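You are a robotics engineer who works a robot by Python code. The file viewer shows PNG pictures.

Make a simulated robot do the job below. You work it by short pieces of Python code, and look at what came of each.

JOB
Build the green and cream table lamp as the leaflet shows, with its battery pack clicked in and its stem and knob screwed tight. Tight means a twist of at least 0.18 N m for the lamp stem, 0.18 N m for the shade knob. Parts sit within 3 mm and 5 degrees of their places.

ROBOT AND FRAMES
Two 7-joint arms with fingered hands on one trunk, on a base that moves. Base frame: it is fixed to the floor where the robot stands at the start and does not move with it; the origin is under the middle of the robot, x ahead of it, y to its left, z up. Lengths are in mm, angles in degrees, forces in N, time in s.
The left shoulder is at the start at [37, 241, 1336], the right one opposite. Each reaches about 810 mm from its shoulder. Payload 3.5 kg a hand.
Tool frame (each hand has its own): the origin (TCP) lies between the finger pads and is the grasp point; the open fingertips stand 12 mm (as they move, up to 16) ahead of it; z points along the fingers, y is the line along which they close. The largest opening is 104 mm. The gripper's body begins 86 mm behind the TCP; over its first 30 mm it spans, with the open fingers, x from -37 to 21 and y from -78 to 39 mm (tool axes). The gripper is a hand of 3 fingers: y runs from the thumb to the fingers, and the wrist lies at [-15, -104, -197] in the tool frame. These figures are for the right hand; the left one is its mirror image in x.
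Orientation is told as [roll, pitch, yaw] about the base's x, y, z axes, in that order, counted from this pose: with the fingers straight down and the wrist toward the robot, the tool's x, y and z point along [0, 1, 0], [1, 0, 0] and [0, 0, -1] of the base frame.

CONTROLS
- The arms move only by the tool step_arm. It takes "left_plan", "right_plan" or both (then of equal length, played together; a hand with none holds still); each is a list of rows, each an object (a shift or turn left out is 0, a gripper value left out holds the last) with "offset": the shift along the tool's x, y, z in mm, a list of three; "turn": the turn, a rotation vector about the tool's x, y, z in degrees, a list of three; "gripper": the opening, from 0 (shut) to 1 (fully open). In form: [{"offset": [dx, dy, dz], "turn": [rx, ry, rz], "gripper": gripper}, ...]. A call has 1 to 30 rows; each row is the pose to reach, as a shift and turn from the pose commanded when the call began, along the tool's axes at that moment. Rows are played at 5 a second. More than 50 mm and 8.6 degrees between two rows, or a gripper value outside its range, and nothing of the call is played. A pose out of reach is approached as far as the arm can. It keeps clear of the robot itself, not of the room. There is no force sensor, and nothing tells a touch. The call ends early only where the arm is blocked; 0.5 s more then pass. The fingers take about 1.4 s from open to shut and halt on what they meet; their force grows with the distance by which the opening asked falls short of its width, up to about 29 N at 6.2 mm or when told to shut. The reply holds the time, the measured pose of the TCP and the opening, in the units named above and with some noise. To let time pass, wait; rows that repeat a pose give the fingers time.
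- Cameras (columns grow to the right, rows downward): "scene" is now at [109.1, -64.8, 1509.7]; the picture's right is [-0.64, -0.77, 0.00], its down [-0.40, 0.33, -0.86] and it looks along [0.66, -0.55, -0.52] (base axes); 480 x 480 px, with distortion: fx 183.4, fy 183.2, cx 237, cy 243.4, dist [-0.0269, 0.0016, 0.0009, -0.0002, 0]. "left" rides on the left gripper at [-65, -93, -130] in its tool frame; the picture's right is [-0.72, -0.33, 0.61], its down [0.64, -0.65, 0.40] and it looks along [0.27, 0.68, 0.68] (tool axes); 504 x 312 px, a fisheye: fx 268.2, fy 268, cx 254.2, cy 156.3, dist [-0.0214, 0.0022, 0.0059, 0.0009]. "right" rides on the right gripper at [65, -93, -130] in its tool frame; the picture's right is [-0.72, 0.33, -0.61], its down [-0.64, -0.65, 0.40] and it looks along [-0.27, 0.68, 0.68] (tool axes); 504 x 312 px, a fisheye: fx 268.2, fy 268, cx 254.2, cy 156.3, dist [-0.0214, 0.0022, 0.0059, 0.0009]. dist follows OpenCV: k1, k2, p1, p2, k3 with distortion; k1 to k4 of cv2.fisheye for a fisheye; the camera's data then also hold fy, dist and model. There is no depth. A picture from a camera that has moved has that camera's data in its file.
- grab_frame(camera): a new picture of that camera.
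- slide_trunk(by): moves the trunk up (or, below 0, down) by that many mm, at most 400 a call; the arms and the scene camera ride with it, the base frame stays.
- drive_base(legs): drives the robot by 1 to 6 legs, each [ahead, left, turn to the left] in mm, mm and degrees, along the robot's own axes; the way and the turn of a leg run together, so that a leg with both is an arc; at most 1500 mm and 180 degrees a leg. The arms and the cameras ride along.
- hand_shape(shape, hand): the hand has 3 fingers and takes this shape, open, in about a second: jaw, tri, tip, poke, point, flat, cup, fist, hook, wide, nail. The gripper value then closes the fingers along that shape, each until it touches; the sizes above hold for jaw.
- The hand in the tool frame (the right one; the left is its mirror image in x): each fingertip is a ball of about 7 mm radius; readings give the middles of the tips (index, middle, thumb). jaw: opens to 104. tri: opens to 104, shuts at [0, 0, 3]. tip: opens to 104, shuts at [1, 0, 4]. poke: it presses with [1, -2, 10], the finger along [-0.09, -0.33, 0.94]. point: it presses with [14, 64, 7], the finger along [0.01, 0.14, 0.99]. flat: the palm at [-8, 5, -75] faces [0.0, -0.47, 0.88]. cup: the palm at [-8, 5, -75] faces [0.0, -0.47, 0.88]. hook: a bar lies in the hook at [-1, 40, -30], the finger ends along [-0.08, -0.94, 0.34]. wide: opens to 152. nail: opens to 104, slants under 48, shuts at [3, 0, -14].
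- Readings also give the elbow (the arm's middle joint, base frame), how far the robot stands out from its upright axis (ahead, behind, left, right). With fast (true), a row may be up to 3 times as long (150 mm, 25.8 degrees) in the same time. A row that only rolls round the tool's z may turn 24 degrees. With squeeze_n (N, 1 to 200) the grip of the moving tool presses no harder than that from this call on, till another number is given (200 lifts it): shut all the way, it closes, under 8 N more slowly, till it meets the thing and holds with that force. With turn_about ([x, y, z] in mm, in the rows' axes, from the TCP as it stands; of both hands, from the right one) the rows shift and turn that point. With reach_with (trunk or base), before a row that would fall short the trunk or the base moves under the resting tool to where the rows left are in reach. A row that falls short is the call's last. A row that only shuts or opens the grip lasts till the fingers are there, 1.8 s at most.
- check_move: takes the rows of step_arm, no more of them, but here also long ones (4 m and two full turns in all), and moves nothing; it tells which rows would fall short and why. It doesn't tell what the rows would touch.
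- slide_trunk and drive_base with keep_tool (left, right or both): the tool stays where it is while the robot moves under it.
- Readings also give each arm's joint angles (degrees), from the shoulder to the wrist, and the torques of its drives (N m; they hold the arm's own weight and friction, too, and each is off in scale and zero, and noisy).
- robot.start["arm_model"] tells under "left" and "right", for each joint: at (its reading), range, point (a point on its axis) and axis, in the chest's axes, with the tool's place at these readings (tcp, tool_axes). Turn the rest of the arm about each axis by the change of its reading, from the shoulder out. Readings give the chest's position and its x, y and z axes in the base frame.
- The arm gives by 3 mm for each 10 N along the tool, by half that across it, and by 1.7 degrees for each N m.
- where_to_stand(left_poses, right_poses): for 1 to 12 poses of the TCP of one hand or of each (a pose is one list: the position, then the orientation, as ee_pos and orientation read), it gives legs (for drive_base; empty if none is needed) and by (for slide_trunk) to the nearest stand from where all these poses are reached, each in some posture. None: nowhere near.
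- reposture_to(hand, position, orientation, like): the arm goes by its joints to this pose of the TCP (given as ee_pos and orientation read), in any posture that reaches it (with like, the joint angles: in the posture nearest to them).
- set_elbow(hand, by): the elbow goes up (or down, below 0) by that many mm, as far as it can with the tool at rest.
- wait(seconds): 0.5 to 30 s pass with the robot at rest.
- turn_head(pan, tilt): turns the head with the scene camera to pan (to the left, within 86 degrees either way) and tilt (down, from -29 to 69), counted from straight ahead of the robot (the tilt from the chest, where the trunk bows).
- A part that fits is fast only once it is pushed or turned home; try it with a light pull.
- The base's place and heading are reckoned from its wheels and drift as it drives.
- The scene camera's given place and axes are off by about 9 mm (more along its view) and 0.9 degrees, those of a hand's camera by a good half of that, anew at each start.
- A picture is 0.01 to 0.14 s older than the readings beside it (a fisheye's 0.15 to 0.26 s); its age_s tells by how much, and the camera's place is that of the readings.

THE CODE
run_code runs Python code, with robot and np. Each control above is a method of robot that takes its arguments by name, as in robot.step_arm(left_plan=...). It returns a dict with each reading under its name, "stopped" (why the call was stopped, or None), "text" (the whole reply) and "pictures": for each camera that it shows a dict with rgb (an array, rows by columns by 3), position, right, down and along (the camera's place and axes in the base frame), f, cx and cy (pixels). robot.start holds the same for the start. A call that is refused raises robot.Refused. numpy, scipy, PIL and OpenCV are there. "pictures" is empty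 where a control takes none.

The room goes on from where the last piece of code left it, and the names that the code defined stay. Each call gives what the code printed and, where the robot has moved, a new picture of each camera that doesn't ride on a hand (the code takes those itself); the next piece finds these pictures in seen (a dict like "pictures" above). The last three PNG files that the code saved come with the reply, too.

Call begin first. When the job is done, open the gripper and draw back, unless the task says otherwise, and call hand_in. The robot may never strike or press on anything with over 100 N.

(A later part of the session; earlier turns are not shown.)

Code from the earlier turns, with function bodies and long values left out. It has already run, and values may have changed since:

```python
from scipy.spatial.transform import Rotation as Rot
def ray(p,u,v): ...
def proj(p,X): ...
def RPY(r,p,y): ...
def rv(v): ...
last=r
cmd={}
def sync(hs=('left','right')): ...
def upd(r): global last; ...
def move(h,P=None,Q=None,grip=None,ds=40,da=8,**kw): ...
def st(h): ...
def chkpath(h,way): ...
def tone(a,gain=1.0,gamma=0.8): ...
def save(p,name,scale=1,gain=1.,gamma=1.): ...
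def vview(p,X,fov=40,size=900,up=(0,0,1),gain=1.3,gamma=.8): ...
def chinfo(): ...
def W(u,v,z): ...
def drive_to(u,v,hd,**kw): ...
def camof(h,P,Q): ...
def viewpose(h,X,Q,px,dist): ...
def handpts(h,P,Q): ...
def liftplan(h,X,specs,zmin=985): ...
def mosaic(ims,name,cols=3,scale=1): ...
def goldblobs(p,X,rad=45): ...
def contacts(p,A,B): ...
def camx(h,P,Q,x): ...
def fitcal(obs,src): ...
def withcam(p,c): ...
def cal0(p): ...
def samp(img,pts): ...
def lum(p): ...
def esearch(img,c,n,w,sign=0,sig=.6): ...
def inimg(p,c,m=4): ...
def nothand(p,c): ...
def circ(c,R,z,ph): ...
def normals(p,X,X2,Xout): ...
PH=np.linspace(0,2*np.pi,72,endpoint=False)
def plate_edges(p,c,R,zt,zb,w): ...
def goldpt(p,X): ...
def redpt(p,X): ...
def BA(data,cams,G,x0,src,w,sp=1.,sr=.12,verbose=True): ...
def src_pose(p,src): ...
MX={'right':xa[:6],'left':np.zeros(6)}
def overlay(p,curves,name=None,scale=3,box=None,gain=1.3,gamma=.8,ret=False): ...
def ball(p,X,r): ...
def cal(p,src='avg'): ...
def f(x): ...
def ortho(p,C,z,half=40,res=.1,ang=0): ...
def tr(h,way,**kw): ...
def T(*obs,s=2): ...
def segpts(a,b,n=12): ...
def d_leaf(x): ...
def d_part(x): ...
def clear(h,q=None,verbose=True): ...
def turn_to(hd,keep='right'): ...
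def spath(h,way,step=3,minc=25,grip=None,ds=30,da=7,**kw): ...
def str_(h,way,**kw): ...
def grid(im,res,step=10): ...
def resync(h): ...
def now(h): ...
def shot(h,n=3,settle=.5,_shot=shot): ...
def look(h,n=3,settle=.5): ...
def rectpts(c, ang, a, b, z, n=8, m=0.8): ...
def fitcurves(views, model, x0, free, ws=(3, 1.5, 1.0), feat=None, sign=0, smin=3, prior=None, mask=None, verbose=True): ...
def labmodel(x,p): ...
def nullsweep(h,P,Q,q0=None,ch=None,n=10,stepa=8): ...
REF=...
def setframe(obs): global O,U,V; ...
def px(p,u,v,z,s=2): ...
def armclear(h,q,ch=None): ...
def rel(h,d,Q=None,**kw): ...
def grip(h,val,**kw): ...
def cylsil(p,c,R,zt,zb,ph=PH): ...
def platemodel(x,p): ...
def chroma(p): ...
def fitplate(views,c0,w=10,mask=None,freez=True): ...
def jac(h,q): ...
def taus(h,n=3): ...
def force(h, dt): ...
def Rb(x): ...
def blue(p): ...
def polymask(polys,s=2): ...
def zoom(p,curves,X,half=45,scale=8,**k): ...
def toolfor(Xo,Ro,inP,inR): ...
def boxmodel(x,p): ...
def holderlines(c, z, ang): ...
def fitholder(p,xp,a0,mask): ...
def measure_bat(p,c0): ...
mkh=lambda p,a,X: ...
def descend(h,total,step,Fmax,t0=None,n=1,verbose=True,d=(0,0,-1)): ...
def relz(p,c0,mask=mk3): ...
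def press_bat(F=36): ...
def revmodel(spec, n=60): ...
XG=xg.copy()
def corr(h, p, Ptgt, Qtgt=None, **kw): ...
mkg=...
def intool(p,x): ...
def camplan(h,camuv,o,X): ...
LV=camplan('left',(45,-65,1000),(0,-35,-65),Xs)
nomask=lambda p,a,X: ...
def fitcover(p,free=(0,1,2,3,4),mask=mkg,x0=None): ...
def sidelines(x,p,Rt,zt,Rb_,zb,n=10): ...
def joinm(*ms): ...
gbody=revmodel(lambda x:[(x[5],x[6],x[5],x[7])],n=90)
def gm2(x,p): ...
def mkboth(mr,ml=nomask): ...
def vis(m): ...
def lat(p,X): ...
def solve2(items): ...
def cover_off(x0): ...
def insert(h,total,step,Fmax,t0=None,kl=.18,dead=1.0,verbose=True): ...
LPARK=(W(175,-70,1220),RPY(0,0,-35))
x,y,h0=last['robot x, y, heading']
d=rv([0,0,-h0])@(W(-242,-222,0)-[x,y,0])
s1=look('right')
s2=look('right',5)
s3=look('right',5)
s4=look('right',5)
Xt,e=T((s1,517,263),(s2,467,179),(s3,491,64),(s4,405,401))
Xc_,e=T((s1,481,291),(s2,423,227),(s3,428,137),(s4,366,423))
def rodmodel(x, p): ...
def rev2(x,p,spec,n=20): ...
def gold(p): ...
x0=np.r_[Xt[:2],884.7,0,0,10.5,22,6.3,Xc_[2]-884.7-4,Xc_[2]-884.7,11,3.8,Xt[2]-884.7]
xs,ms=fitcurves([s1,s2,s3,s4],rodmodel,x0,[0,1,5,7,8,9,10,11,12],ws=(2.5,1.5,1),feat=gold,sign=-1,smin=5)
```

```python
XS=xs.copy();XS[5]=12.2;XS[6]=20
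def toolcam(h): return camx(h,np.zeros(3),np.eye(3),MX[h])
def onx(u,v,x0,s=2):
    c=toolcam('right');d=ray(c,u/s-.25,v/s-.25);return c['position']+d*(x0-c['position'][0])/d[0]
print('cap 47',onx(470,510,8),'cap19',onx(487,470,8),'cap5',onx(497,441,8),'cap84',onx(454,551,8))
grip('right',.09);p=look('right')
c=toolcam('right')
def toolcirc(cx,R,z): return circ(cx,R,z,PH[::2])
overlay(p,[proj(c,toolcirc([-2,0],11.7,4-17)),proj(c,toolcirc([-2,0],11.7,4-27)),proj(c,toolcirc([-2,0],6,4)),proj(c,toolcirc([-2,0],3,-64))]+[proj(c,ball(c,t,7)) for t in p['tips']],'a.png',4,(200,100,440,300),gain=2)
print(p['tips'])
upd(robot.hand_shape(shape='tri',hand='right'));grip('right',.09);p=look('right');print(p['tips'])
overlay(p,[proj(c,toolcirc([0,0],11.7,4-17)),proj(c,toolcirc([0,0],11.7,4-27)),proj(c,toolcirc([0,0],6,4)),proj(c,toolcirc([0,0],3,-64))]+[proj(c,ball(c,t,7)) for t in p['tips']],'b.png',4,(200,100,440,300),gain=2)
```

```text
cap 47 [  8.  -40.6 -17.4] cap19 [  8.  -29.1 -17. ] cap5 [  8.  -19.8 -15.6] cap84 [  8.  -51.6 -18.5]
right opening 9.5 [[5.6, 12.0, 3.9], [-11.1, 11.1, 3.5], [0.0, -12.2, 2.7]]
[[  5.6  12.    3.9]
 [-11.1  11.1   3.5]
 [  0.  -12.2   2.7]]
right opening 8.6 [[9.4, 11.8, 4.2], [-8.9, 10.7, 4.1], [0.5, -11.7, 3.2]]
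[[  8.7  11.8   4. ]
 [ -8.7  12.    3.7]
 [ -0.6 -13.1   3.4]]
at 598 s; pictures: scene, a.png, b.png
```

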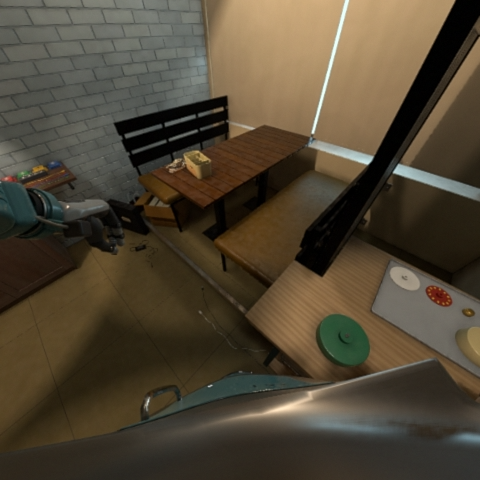

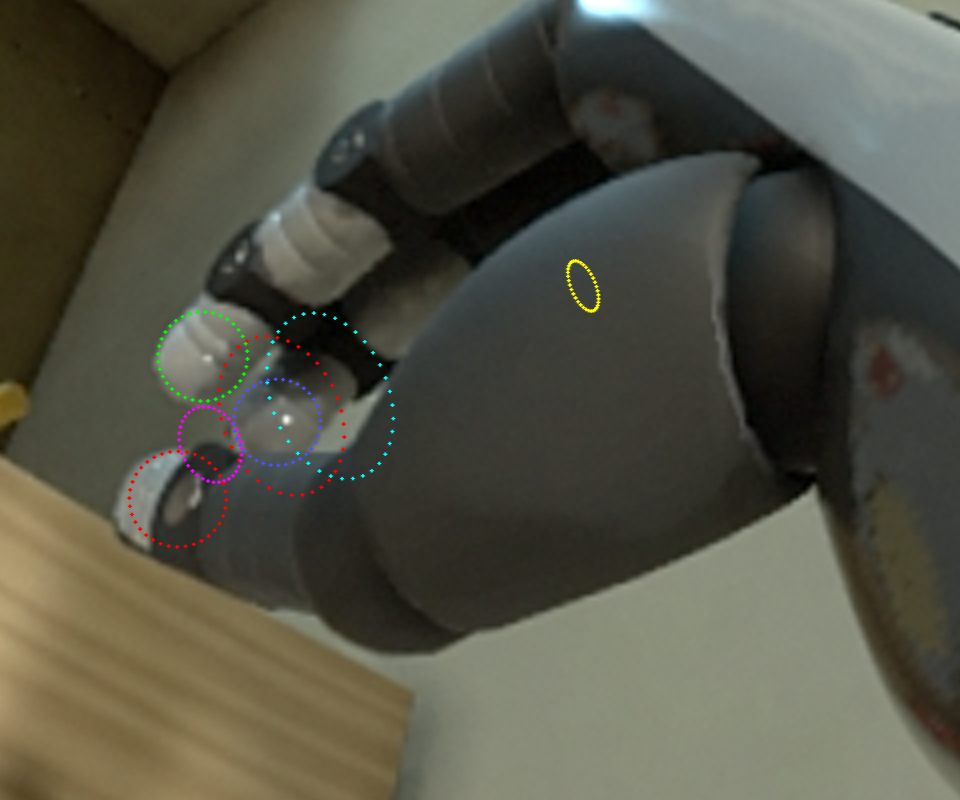

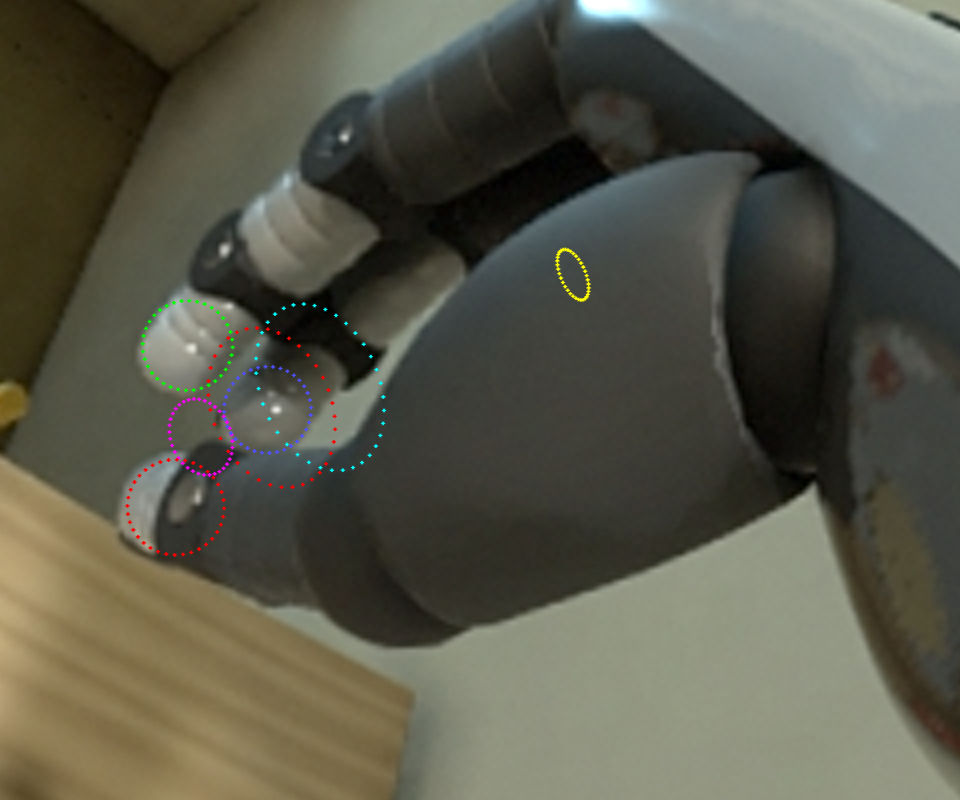

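```python
grip('right',.5);resync('right')
Qs=RPY(0,0,-45);gs=np.array([0,1.5,0.])
Ps=np.r_[XS[:2],999]-Qs@gs
print(chkpath('right',[(Ps+[0,0,120],Qs),(Ps,Qs)]))
spath('right',[(Ps+[0,0,120],Qs),(Ps+[0,0,85],Qs)],minc=15)
p=look('right');st('right')
mk50=polymask([[(490,340),(520,300),(580,220),(720,160),(1008,160),(1008,624),(500,590),(420,545),(424,490),(470,478),(560,465),(580,400),(530,395)]])
x,ms=fitcurves([p],rodmodel,XS,[0,1],ws=(2.5,1.5,1),feat=gold,sign=-1,smin=5,mask=mk50)
overlay(p,[vis(rodmodel(x,p))],'a.png',3,(100,100,400,312),gain=1.7)
```

```text
right opening 50.5 [[9.1, 32.2, 2.9], [-9.2, 33.1, 3.4], [-0.4, -34.2, 3.9]]
every row is in reach
right clear leaf arm/hand 126 258  partition arm/hand 346 375 tcp [ 527.6 -633.9 1084.8] elbow [ 157.6 -582.2 1342.1] shoulder [ -31.3 -346.5 1366. ]
right pos [  845.9 -1009.   1085.2] rpy [  0.2   0.1 -44.6] open 50.9 q [ 102.2  109.1 -112.4   60.2   66.7  -48.8   47.5] elbow [495.5, -872.8, 1345.5] t 601.8
fit [845.41, -1009.92, 884.7, 0.0, 0.0, 12.2, 20.0, 6.18, 135.06, 138.26, 11.71, 3.37, 184.71] sd [0.06, 0.09] n 71 med 0.25 inl 0.7
at 602 s; pictures: scene, a.png
```

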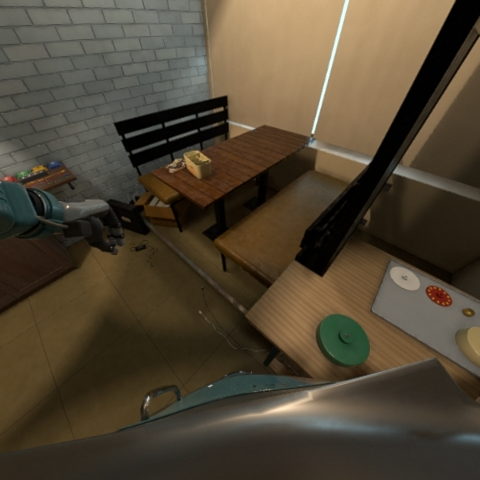

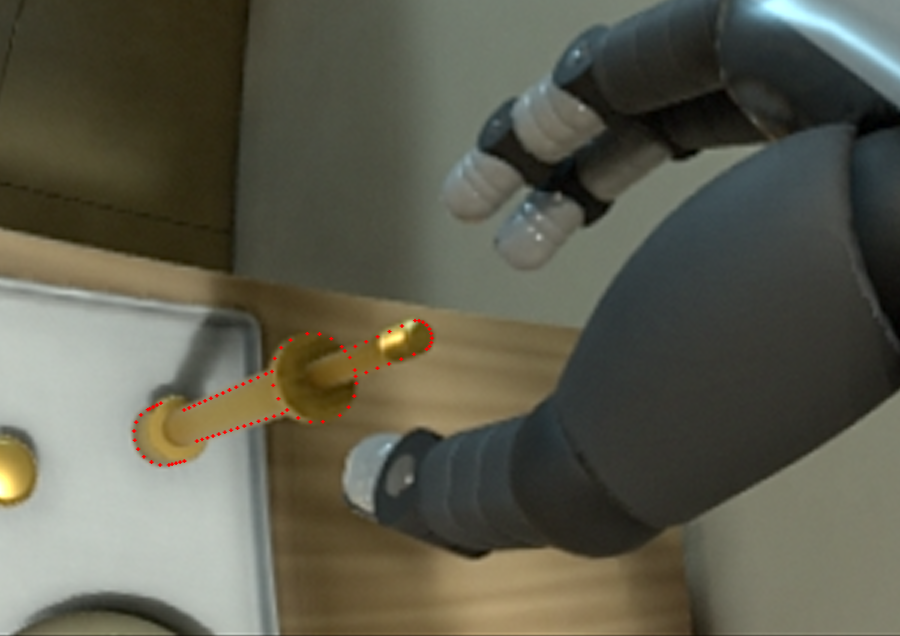

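```python
Ps=np.r_[x[:2],999.5]-Qs@gs
corr('right',p,Ps+[0,0,50],Qs,ds=12);clear('right');rel('right',[0,0,-35],ds=10);clear('right')
p=look('right');x,ms=fitcurves([p],rodmodel,x,[0,1],ws=(2,1.5,1),feat=gold,sign=-1,smin=5,mask=mk50)
Ps=np.r_[x[:2],999.5]-Qs@gs;corr('right',p,Ps+[0,0,12],Qs)
t0=taus('right');descend('right',12,2,1.2,t0);clear('right')
grip('right',.22);p=look('right');x,ms=fitcurves([p],rodmodel,x,[0,1],ws=(2,1.5,1),feat=gold,sign=-1,smin=5,mask=mkg)
P,Q=p['pose'];print('stem axis in tool',Q.T@(np.r_[x[:2],P[2]-3.5]-P),p['tips'])
overlay(p,[vis(rodmodel(x,p))],'a.png',4,(140,120,380,312),gain=1.9)
```

```text
right clear leaf arm/hand 118 251  partition arm/hand 344 375 tcp [ 526.5 -635.8 1048.5] elbow [ 167.4 -573.4 1339.1] shoulder [ -31.8 -346.7 1366.1]
right clear leaf arm/hand 110 243  partition arm/hand 338 374 tcp [ 529.3 -634.4 1015.2] elbow [ 182.2 -561.2 1333. ] shoulder [ -30.2 -347.2 1363.3]
fit [844.74, -1010.29, 884.7, 0.0, 0.0, 12.2, 20.0, 6.18, 135.06, 138.26, 11.71, 3.37, 184.71] sd [0.06, 0.11] n 57 med 0.37 inl 0.67
moved 2.0 cmdz 1007.6 pos [  843.7 -1009.7  1009.4] F [-0.2  0.4  0.6] t7 -0.01
moved 4.0 cmdz 1005.6 pos [  843.4 -1009.6  1007.4] F [0.1 0.3 0.2] t7 -0.01
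moved 6.0 cmdz 1003.6 pos [  843.3 -1009.6  1005.4] F [-0.3  0.4  0.4] t7 0.00
moved 8.0 cmdz 1001.6 pos [  843.6 -1009.6  1003.3] F [-0.4  0.3  0.7] t7 -0.01
moved 10.0 cmdz 999.6 pos [  843.  -1009.3  1001.9] F [-0.5  0.3  0.8] t7 -0.01
moved 12.0 cmdz 997.6 pos [  843.3 -1008.6   998.6] F [-0.4  0.6  0.5] t7 0.01
right clear leaf arm/hand 108 236  partition arm/hand 334 375 tcp [ 526.6 -635.1  998.5] elbow [ 189.2 -552.2 1333. ] shoulder [ -30.8 -346.2 1363.9]
right opening 22.8 [[8.6, 16.2, 3.1], [-9.1, 16.1, 3.0], [0.0, -13.9, 2.1]]
fit [844.78, -1009.63, 884.7, 0.0, 0.0, 12.2, 20.0, 6.18, 135.06, 138.26, 11.71, 3.37, 184.71] sd [0.06, 0.15] n 37 med 0.22 inl 0.7
stem axis in tool [0.6 1.8 3.5] [[  8.7  18.    3.6]
 [ -8.7  17.9   4. ]
 [  0.2 -20.5   2.6]]
at 615 s; pictures: scene, a.png
```

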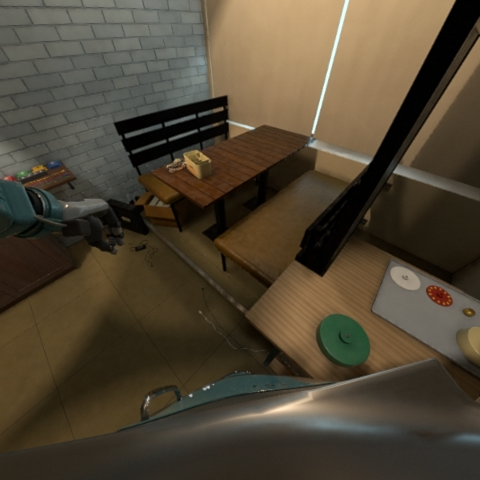

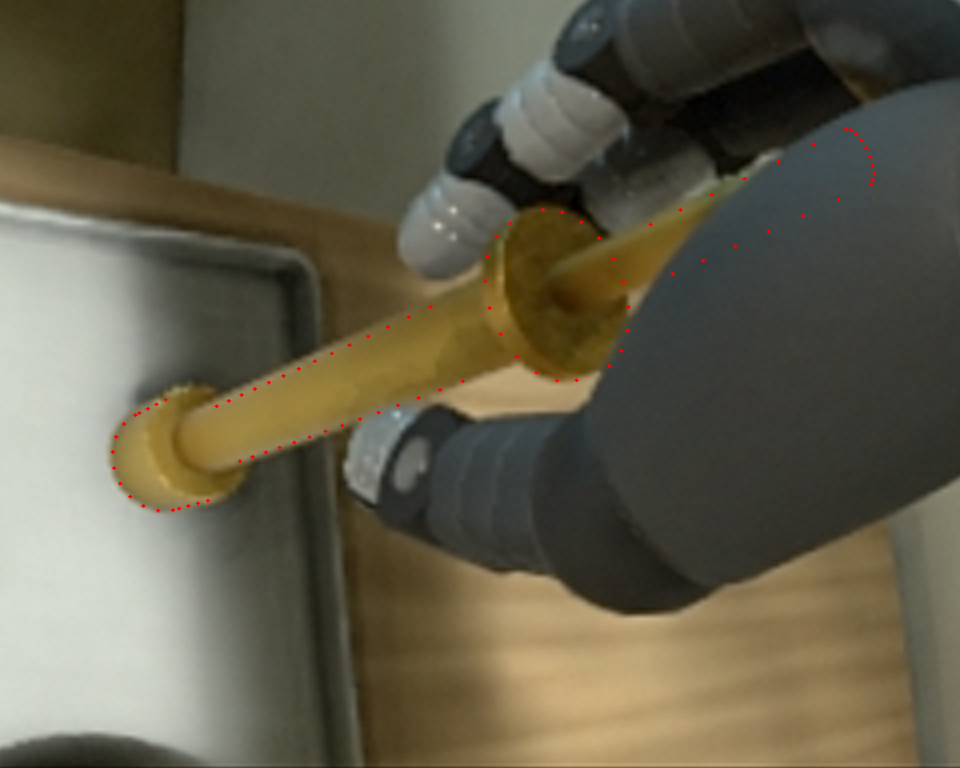

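```python
sA=p;xA=x.copy()
grip('right',0,squeeze_n=6);upd(robot.wait(seconds=1));print(last['right_fingertips'],last['right_opening'])
grip('right',0,squeeze_n=14);sB=look('right');print(sB['tips'],sB['open'],force('right',sB['tau']-t0))
rel('right',[0,0,15],ds=4);sC=look('right',settle=1);print(sC['tips'],sC['open'],force('right',sC['tau']-t0))
mks=polymask([[(470,390),(500,330),(580,220),(720,160),(1008,160),(1008,624),(500,590),(450,500),(455,440),(490,420),(560,425),(585,380),(530,350),(500,385)]])
ims=[]
for p,dz in((sB,0),(sC,15)):
    x0=xA.copy();x0[2]+=dz
    x,ms=fitcurves([p],rodmodel,x0,[0,1,3,4],ws=(4,2,1.5,1),feat=gold,sign=-1,smin=5,mask=mks)
    ims.append(overlay(p,[vis(rodmodel(x0,p)),vis(rodmodel(x,p))],scale=4,box=(140,120,360,290),gain=1.9,ret=True))
mosaic(ims,'a.png',2)
```

```text
right opening 6.3 [[9.2, 12.6, 3.9], [-9.5, 10.1, 4.3], [0.0, -10.4, 2.9]]
[[9.2, 12.6, 3.9], [-9.5, 10.1, 4.3], [-0.3, -10.8, 3.2]] 4.8
right opening 6.7 [[9.2, 12.6, 3.9], [-9.1, 9.4, 2.4], [0.3, -8.6, 1.7]]
[[ 9.2 12.6  3.9]
 [-9.1  9.4  2.4]
 [ 0.3 -8.6  1.7]] 5.9 [-0.6  0.9  0.1]
[[ 9.2 12.6  3.9]
 [-9.1  9.4  2.4]
 [-0.6 -9.2  2.6]] 5.9 [-0.1  0.4 -0.9]
fit [844.21, -1009.6, 884.7, 0.34, 0.49, 12.2, 20.0, 6.18, 135.06, 138.26, 11.71, 3.37, 184.71] sd [0.1, 0.12, 0.07, 0.07] n 41 med 0.18 inl 0.61
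fit [843.79, -1008.83, 899.7, 1.2, 1.34, 12.2, 20.0, 6.18, 135.06, 138.26, 11.71, 3.37, 184.71] sd [0.22, 0.23, 0.22, 0.16] n 39 med 0.39 inl 0.67
at 620 s; pictures: scene, a.png
```

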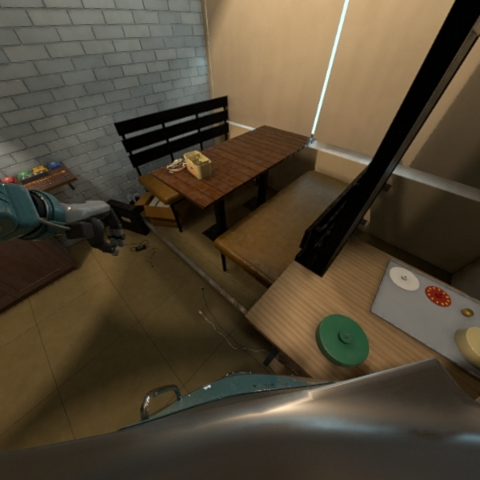

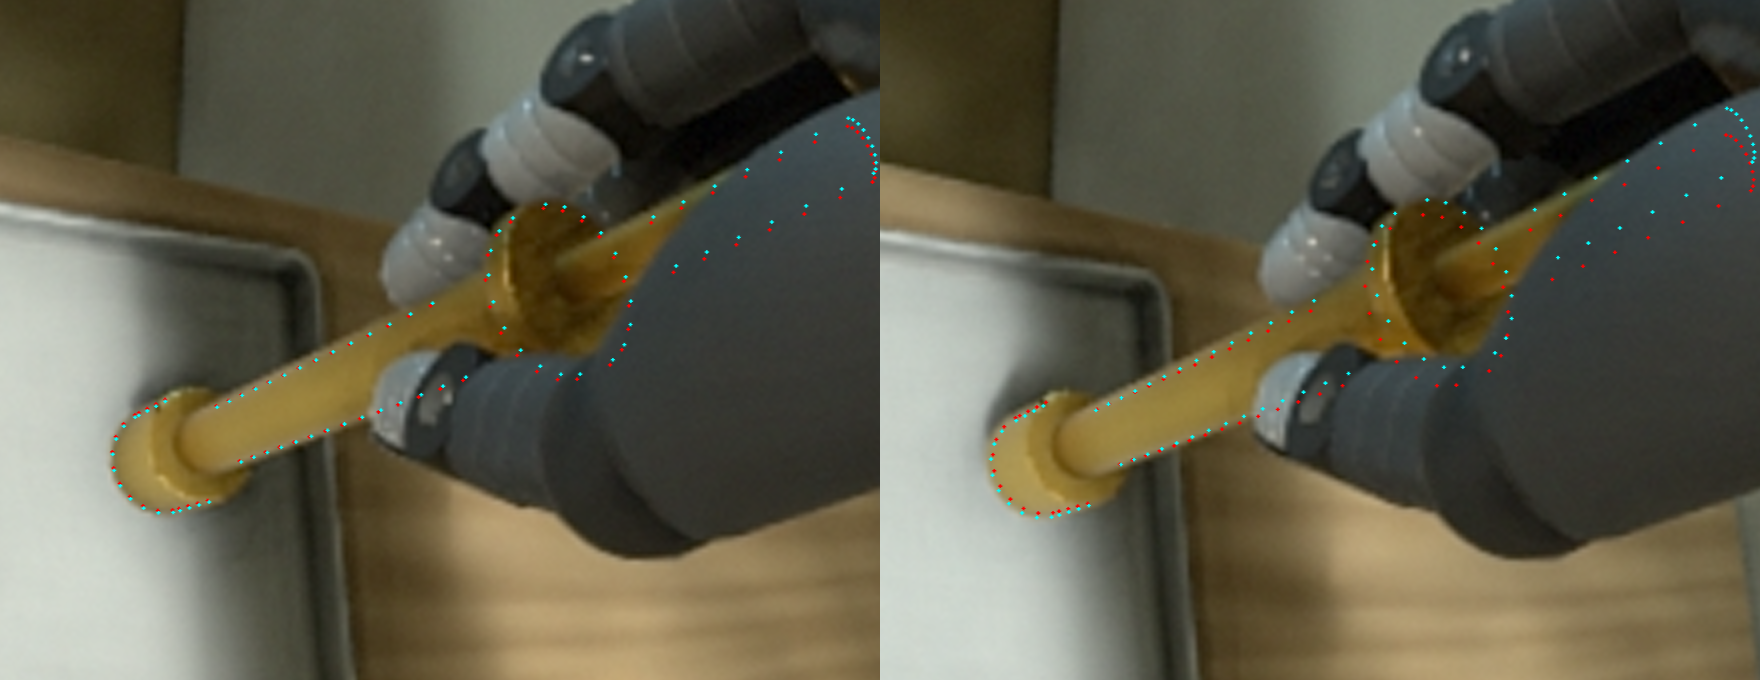

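```python
def to_assembly(yaw=-45,z=1190):
    str_('right',[((400,-500,z),(0,0,yaw))],ds=22,da=5,minc=15)
    turn_to(8);clear('right')
    str_('right',[((300,-420,z),(0,0,yaw))],ds=22,da=5)
    turn_to(-28);clear('right');clear('left');st('right')
spath('right',[(cmd['right'][0]+[0,0,130],Qs)],ds=18,minc=15)
to_assembly()
p=look('right');print(p['tips'],p['open']);save(p,'a.png',2,1.3,.8)
l=look('left');save(l,'b.png',2,1.3,.8);chinfo()
```

```text
right clear leaf arm/hand 149 268  partition arm/hand 347 377 tcp [ 527.7 -636.4 1144.4] elbow [ 151.1 -589.1 1359. ] shoulder [ -30.7 -346.9 1368.9]
right clear leaf arm/hand 164 152  partition arm/hand 269 242 tcp [ 398.7 -501.9 1190.9] elbow [  80.  -629.2 1363.9] shoulder [ -31.5 -347.7 1374.6]
base at [-238.8 -222.9] 7.1
right clear leaf arm/hand 169 149  partition arm/hand 277 250 tcp [ 397.  -511.  1191.5] elbow [  91.3 -652.  1371.7] shoulder [-124.8 -439.7 1374.2]
right clear leaf arm/hand 168 117  partition arm/hand 213 171 tcp [ 300.7 -421.3 1189.2] elbow [ 101.7 -640.3 1366.7] shoulder [-125.  -439.3 1374.3]
base at [-240.  -224.9] -28.3
right clear leaf arm/hand 179 113  partition arm/hand 218 176 tcp [ 298.6 -425.6 1189.3] elbow [   6.5 -584.  1368.1] shoulder [-272.3 -465.9 1376.1]
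left clear leaf arm/hand 445 336  partition arm/hand 156 32 tcp [ 193.9 -131.  1217. ] elbow [  86.2  186.4 1335.2] shoulder [-148.1   -1.2 1376.2]
right pos [ 669.5 -751.5 1188.5] rpy [  0.3   0.  -45.5] open 4.8 q [ 89.8  13.4 -85.1  80.2  50.6 -89.2  82.8] elbow [350.7, -833.6, 1366.0] t 638.0
[[ 8.1 11.   4. ]
 [-8.6  8.3  4.4]
 [-0.9 -9.   2.9]] 4.8
chest rel [  11.    -0.7 1376.8] tilt 1.805115659632584 travel [-471.0, 283.0] stands [619.0, 240.0, 552.0, 347.0]
at 639 s; pictures: scene, a.png, b.png
```

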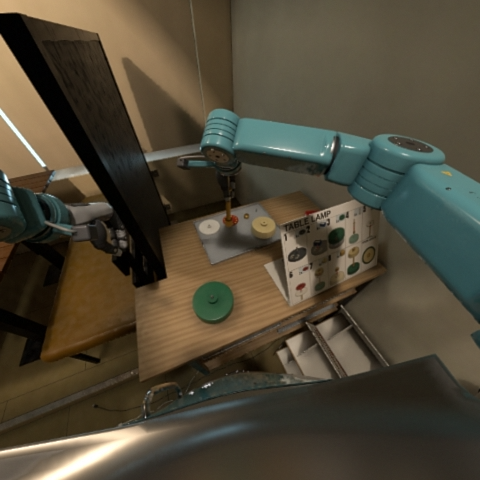

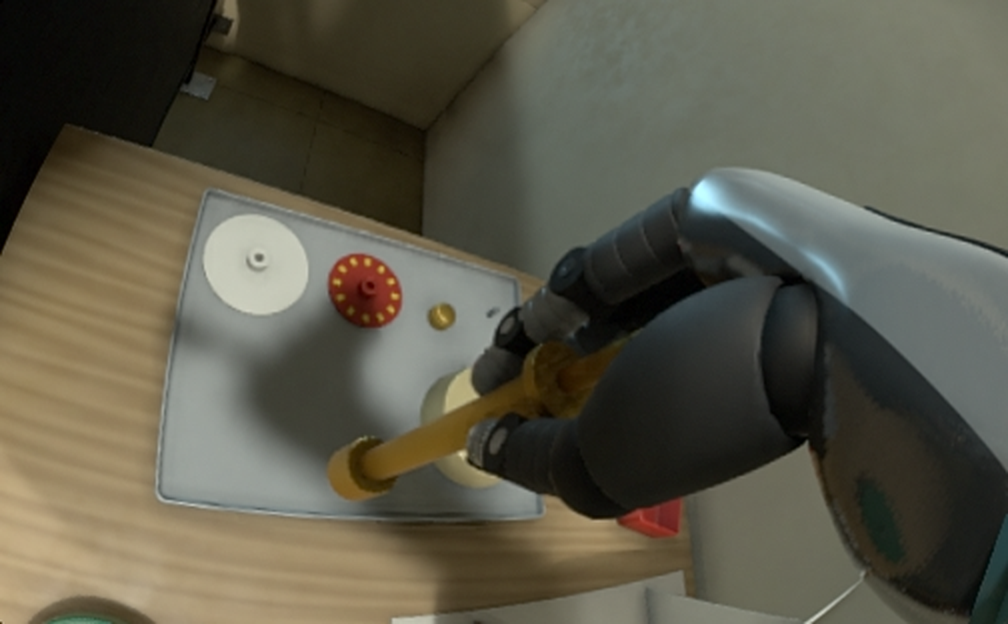

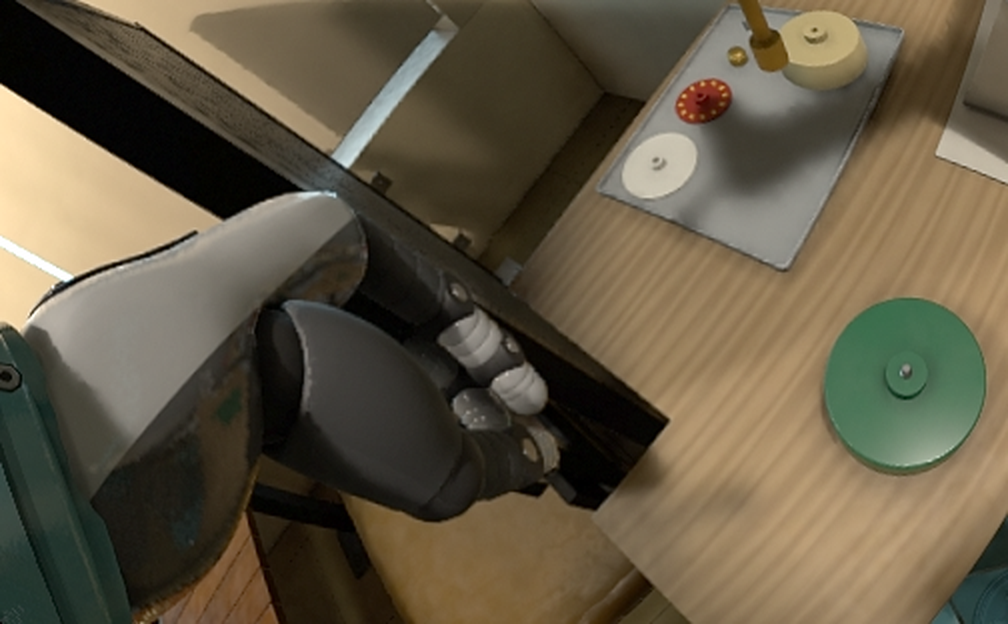

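```python
setframe(dict(white=px(l,657,161,895.1),red=px(l,702,98,893.5),cream=px(l,814,31,927.2),plate=px(l,906,370,946)))
AX=W(*REF['plate'][:2],0)[:2];print(AX,REF['plate'])
Xs=[np.r_[AX,z] for z in(885,940,1000,1060)]
for cu,o in [((45,-65,1000),(0,-45,-65)),((45,-65,1000),(0,-50,-70)),((55,-65,990),(-10,-50,-65)),((55,-65,990),(-20,-50,-60)),((70,-70,990),(-20,-50,-65))]:
    P,Q=camplan('left',cu,o,Xs);print(chkpath('left',[(W(170,-100,1150),RPY(0,-15,-50)),(P+[0,0,60],Q),(P,Q)]))
```

```text
frame [ 479.3 -280.3] -15.03 res [[0.4, -0.7], [-3.0, 1.7], [1.9, -1.5], [0.7, 0.6]] robot [-237.3 -220.2]
[ 544.6 -578.7] (np.float64(140.47570000000002), np.float64(-271.25), np.float64(894.4))
(45, -65, 1000) (0, -45, -65) px [[439.0, 166.0], [406.0, 117.0], [361.0, 61.0], [310.0, 10.0]] tcp [ 196.2 -143.9  973.8] wrist [  70.8   28.7 1039.6] knuckle [ 205.3 -154.8 1058.7] thumbbase [138.  -74.6 968.2]
left hand would fall short: row 1, 2 (row 1: joint 4 at its end (1 is at the shoulder); short by 44.0 mm and 13.0 degrees; another posture of the arm reaches the last pose; with reach_with the robot looks for a place from which the rows are in reach)
(45, -65, 1000) (0, -50, -70) px [[436.0, 197.0], [404.0, 150.0], [359.0, 94.0], [310.0, 42.0]] tcp [ 189.7 -158.2  987.7] wrist [  77.    28.7 1034.6] knuckle [ 193.5 -163.7 1073.4] thumbbase [138.2 -84.8 974.2]
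left hand would fall short: row 1, 2 (row 1: joint 4 at its end (1 is at the shoulder); short by 44.0 mm and 13.0 degrees; another posture of the arm reaches the last pose; with reach_with the robot looks for a place from which the rows are in reach)
(55, -65, 990) (-10, -50, -65) px [[424.0, 205.0], [395.0, 152.0], [356.0, 91.0], [312.0, 34.0]] tcp [ 193.8 -165.8  971.7] wrist [  94.    29.1 1015.1] knuckle [ 205.1 -165.8 1057. ] thumbbase [144.6 -91.  957.6]
left hand would fall short: row 1, 2 (row 1: joint 4 at its end (1 is at the shoulder); short by 44.0 mm and 13.0 degrees; another posture of the arm reaches the last pose; with reach_with the robot looks for a place from which the rows are in reach)
(55, -65, 990) (-20, -50, -60) px [[407.0, 226.0], [384.0, 171.0], [352.0, 106.0], [315.0, 45.0]] tcp [ 187.3 -173.7  968.4] wrist [ 100.    28.7 1004.5] knuckle [ 205.7 -167.9 1052.3] thumbbase [140.3 -97.7 952.6]
left hand would fall short: row 1, 2 (row 1: joint 4 at its end (1 is at the shoulder); short by 44.0 mm and 13.0 degrees; another posture of the arm reaches the last pose; with reach_with the robot looks for a place from which the rows are in reach)
(70, -70, 990) (-20, -50, -65) px [[402.0, 234.0], [378.0, 177.0], [344.0, 109.0], [306.0, 46.0]] tcp [ 192.3 -189.8  968.4] wrist [ 123.    19.4 1004.5] knuckle [ 211.2 -185.7 1052.3] thumbbase [ 152.1 -110.   952.6]
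left hand would fall short: row 1, 2 (row 1: joint 4 at its end (1 is at the shoulder); short by 44.0 mm and 13.0 degrees; another posture of the arm reaches the last pose; with reach_with the robot looks for a place from which the rows are in reach)
at 639 s; pictures: scene
```

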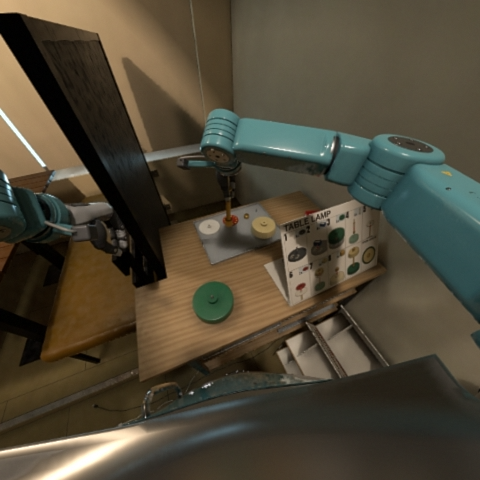

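```python
resync('left');resync('right')
LV2=camplan('left',(42,-58,995),(0,-45,-63),Xs)
def left_to(LVx,z=1030):
    spath('left',[(W(200,-135,z),RPY(0,0,-40)),LVx],minc=10)
left_to(LV2)
l0=look('left',5)
xcl,_=fitcurves([l0],gm2,np.r_[AX,937,0,0,XG[5:]],[0,1,2],ws=(5,3,2,1),mask=nomask,smin=1.5)
YS=25
str_('right',[((200,-330,1130),(0,0,-10))],ds=20,da=5)
r0=look('right',5)
inS=np.array([0.5,1.8,114.3])
Qy=RPY(0,0,YS)
spath('right',[(np.r_[AX,1100]-Qy@[.5,1.8,0],Qy),(np.r_[AX,946+12+114.3]-Qy@[.5,1.8,0],Qy)],ds=15,da=5)
r=look('right',5);l=look('left',5);st('right')
save(r0,'a.png',2,1.3,.8);save(r,'b.png',2,1.3,.8);save(l,'c.png',2,1.3,.8)
```

```text
(42, -58, 995) (0, -45, -63) px [[442.0, 153.0], [409.0, 105.0], [364.0, 50.0], [314.0, 1.0]] tcp [ 195.9 -131.6  968.8] wrist [  64.5   36.5 1034.6] knuckle [ 205.3 -142.1 1053.7] thumbbase [135.3 -64.4 963.2]
left clear leaf arm/hand 483 307  partition arm/hand 196 59 tcp [ 195.5 -131.5  969.5] elbow [ -57.8  231.2 1195.9] shoulder [-152.1    6.2 1375.5]
fit [544.72, -574.46, 939.37, 0.0, 0.0, 69.62, -15.86, -52.23, 17.13, 4.49] sd [0.08, 0.2, 0.1] n 70 med 0.21 inl 0.9
right clear leaf arm/hand 160 146  partition arm/hand 252 169 tcp [ 201.1 -329.5 1130. ] elbow [  -5.5 -613.7 1331.5] shoulder [-263.1 -461.  1377.6]
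right clear leaf arm/hand 138 168  partition arm/hand 269 130 tcp [ 140.3 -271.6 1072.2] elbow [ -10.8 -614.9 1306.3] shoulder [-261.9 -460.4 1376.1]
right pos [ 543.2 -579.  1072.4] rpy [-0.1  0.3 24.8] open 4.8 q [ 78.5  23.1 -96.8 113.8  47.1 -57.   48.2] elbow [307.8, -872.3, 1308.9] t 656.7
at 657 s; pictures: scene, a.png, b.png, c.png
```

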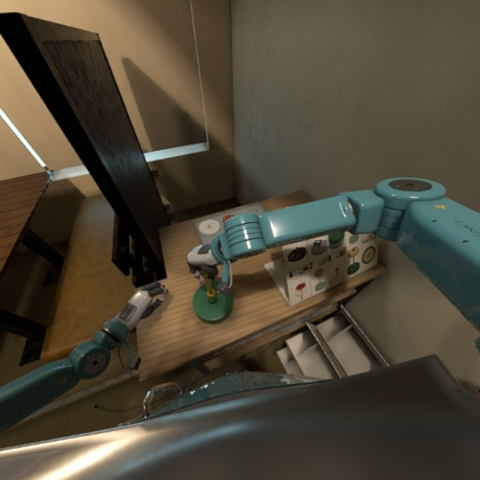

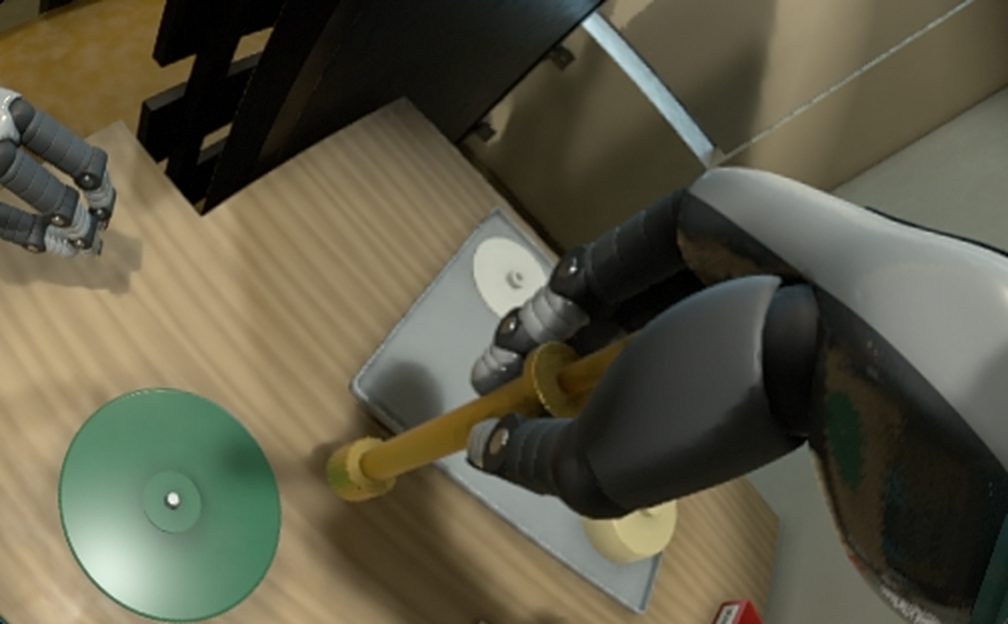

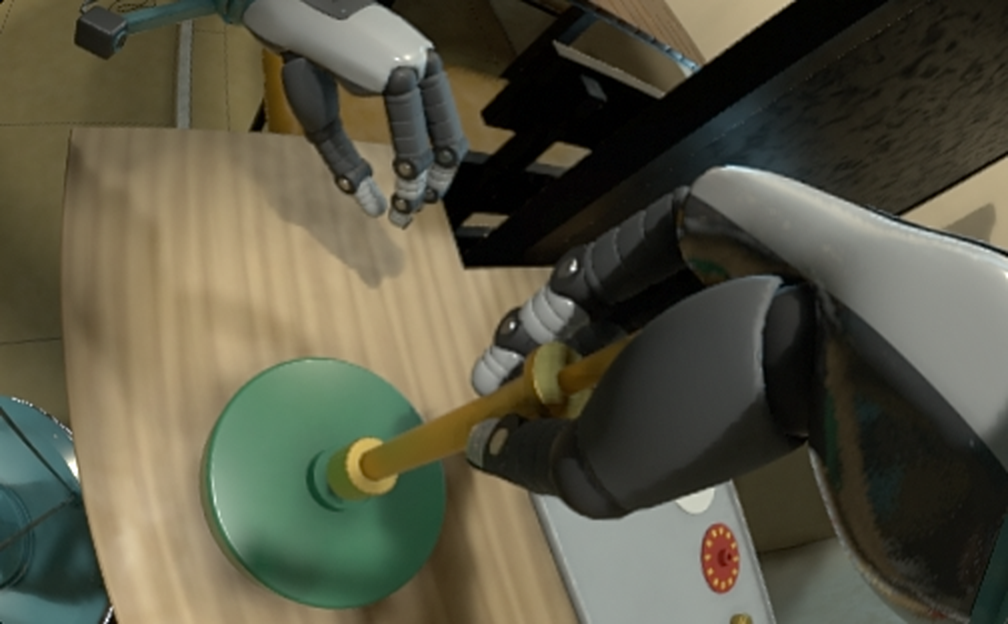

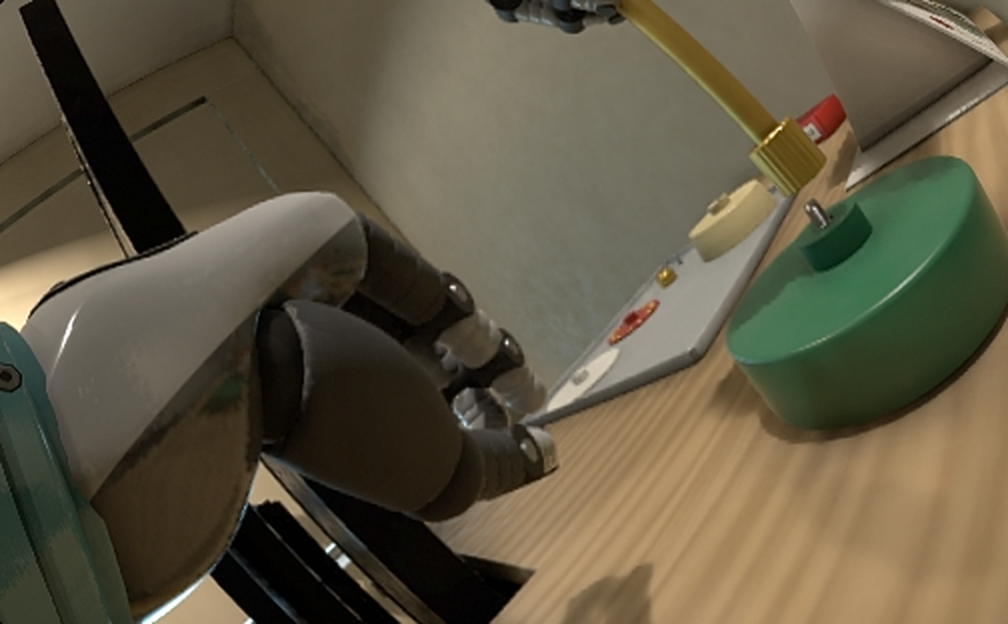

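```python
gsil=lambda x,p:joinm(gbody(x,p),sidelines(x,p,x[5],x[6],x[5],x[7]))
def green(p):
    A=p['rgb'];return 300*(A[...,1]-A[...,0])/(A.sum(2)+10)
def anchor(p,mask=nomask,verbose=True):
    # shift the camera sideways so that the cover's axis lands on AX
    x,_=fitcurves([p],gsil,np.r_[AX,937,0,0,XG[5:]],[0,1,2],ws=(6,3,1.5),feat=green,sign=-1,mask=mask,smin=3,verbose=False)
    x,_=fitcurves([p],gsil,x,[0,1,2],ws=(1.2,1),mask=mask,smin=2,verbose=verbose)
    n=lat(p,x);d=n*(n@(AX-x[:2]));q=dict(p);q['position']=p['position']+np.r_[d,0];q['shift']=d;return q
mkst=polymask([[(325,470),(350,432),(470,390),(475,350),(580,220),(720,160),(1008,160),(1008,624),(540,530),(440,470),(390,500),(345,505)]])
AX=np.array([545.,-578.])
xc0,_=fitcurves([r0],gm2,np.r_[AX,937,0,0,XG[5:]],[0,1,2],ws=(5,3,2,1),mask=nomask,smin=1.5);AX=xc0[:2].copy()
def stem_meas(r,l,zf):
    ra=anchor(r,mkst);la=anchor(l)
    x0=np.r_[AX,zf,0,0,XS[5:]]
    mkl=lambda p,a,X:X[:,2]<1045
    x,ms=fitcurves([ra,la],rodmodel,x0,[0,1,3,4],ws=(7,4,2),feat=gold,sign=-1,smin=5,mask=mkboth(mks,mkl),verbose=False)
    x,ms=fitcurves([ra,la],rodmodel,x,[0,1,2,3,4],ws=(2,1.5,1),smin=2.5,mask=mkboth(mks,mkl))
    print('foot offset',x[:2]-AX,'z',x[2].round(1),'tilt',x[3:5])
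    ax=segpts(np.r_[AX,937],np.r_[AX,1060],20)
    mosaic([overlay(la,[vis(rodmodel(x,la)),ax],scale=5,box=(290,0,460,150),gain=1.6,ret=True),overlay(ra,[vis(rodmodel(x,ra)),ax],scale=5,box=(140,140,310,290),gain=1.6,ret=True)],'a.png',2)
    return x
xs1=stem_meas(r,l,958)
```

```text
fit [544.21, -578.25, 935.86, 0.0, 0.0, 69.62, -15.86, -52.23, 17.13, 4.49] sd [0.07, 0.05, 0.22] n 123 med 0.12 inl 0.89
fit [545.06, -578.31, 936.18, 0.0, 0.0, 69.62, -15.86, -52.23, 17.13, 4.49] sd [0.07, 0.05, 0.18] n 97 med 0.11 inl 0.96
fit [544.14, -575.35, 938.75, 0.0, 0.0, 69.62, -15.86, -52.23, 17.13, 4.49] sd [0.13, 0.22, 0.13] n 73 med 0.23 inl 0.78
fit [538.94, -577.03, 957.81, -0.4, 2.69, 12.2, 20.0, 6.18, 135.06, 138.26, 11.71, 3.37, 184.71] sd [0.12, 0.11, 0.13, 0.08, 0.1] n 66 med 0.25 inl 0.64
foot offset [-5.3  1.2] z 957.8 tilt [-0.4  2.7]
at 657 s; pictures: a.png
```

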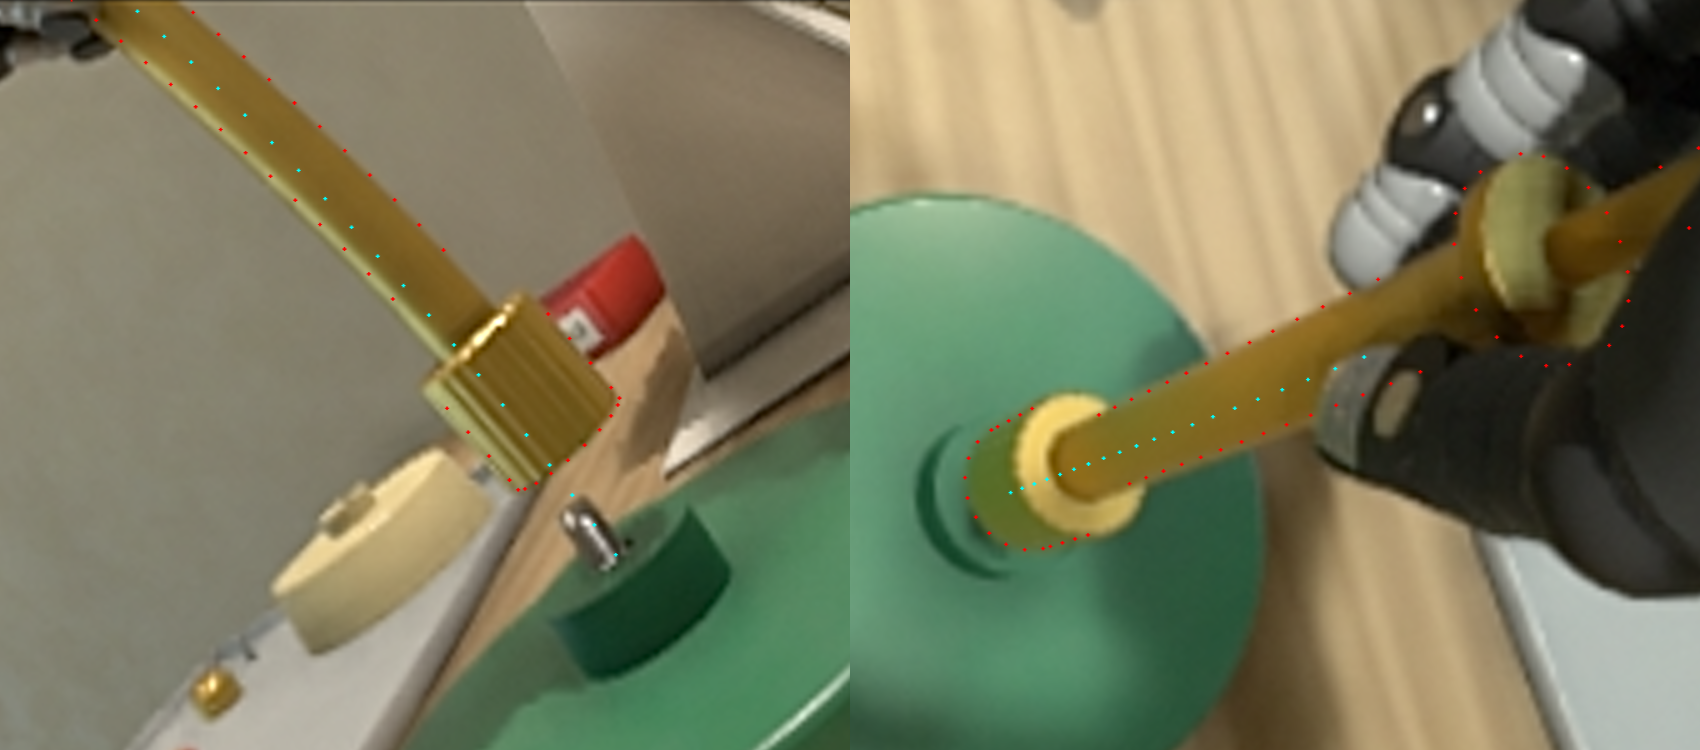

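```python
hubm=lambda x,p:joinm(sidelines(x,p,17.1,-1,17.1,-13,10),rev2(x,p,[(17.1,0,17.1,0,'near'),(17.1,-13.6,17.1,-13.6,'near')],40))
def anchor(p,mask=nomask,verbose=True):
    if p['hand']=='left':
        x,_=fitcurves([p],hubm,np.r_[AX,937,0,0],[0,1,2],ws=(3,1.5,1),mask=mask,smin=1.5,verbose=verbose,prior=lambda x:np.array([(x[:2]-AX)@(AX-p['position'][:2])/200*1.]))
    else:
        x,_=fitcurves([p],gsil,np.r_[AX,937,0,0,XG[5:]],[0,1,2],ws=(6,3,1.5),feat=green,sign=-1,mask=mask,smin=3,verbose=False)
        x,_=fitcurves([p],gsil,x,[0,1,2],ws=(1.2,1),mask=mask,smin=2,verbose=verbose)
    n=lat(p,x);d=n*(n@(AX-x[:2]));q=dict(p);q['position']=p['position']+np.r_[d,0];q['shift']=d;return q
def fixpose(h,x,target,d=None,gain=1.):
    # rotate the held part upright about x[:3] and move that point to target
    Rt=Rot.from_euler('xy',x[3:5]*gain,degrees=True).as_matrix().T;Pc,Qc=cmd[h];P=now(h)[0]
    Pn=np.array(target)+Rt@(P-x[:3]);return move(h,Pc+Pn-P,Rt@Qc,ds=5,da=2)
fixpose('right',xs1,np.r_[AX+[.8,0],953])
r=look('right',5);l=look('left',5);xs1=stem_meas(r,l,953)
```

```text
fit [545.45, -578.19, 935.79, 0.0, 0.0, 69.62, -15.86, -52.23, 17.13, 4.49] sd [0.09, 0.06, 0.17] n 84 med 0.12 inl 0.98
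fit [545.43, -578.09, 937.16, 0.0, 0.0] sd [0.09, 0.22, 0.09] n 56 med 0.19 inl 0.79
fit [545.71, -577.37, 953.5, 0.11, -1.44, 12.2, 20.0, 6.18, 135.06, 138.26, 11.71, 3.37, 184.71] sd [0.14, 0.14, 0.12, 0.1, 0.1] n 66 med 0.28 inl 0.62
foot offset [1.5 0.9] z 953.5 tilt [ 0.1 -1.4]
at 658 s; pictures: scene, a.png
```

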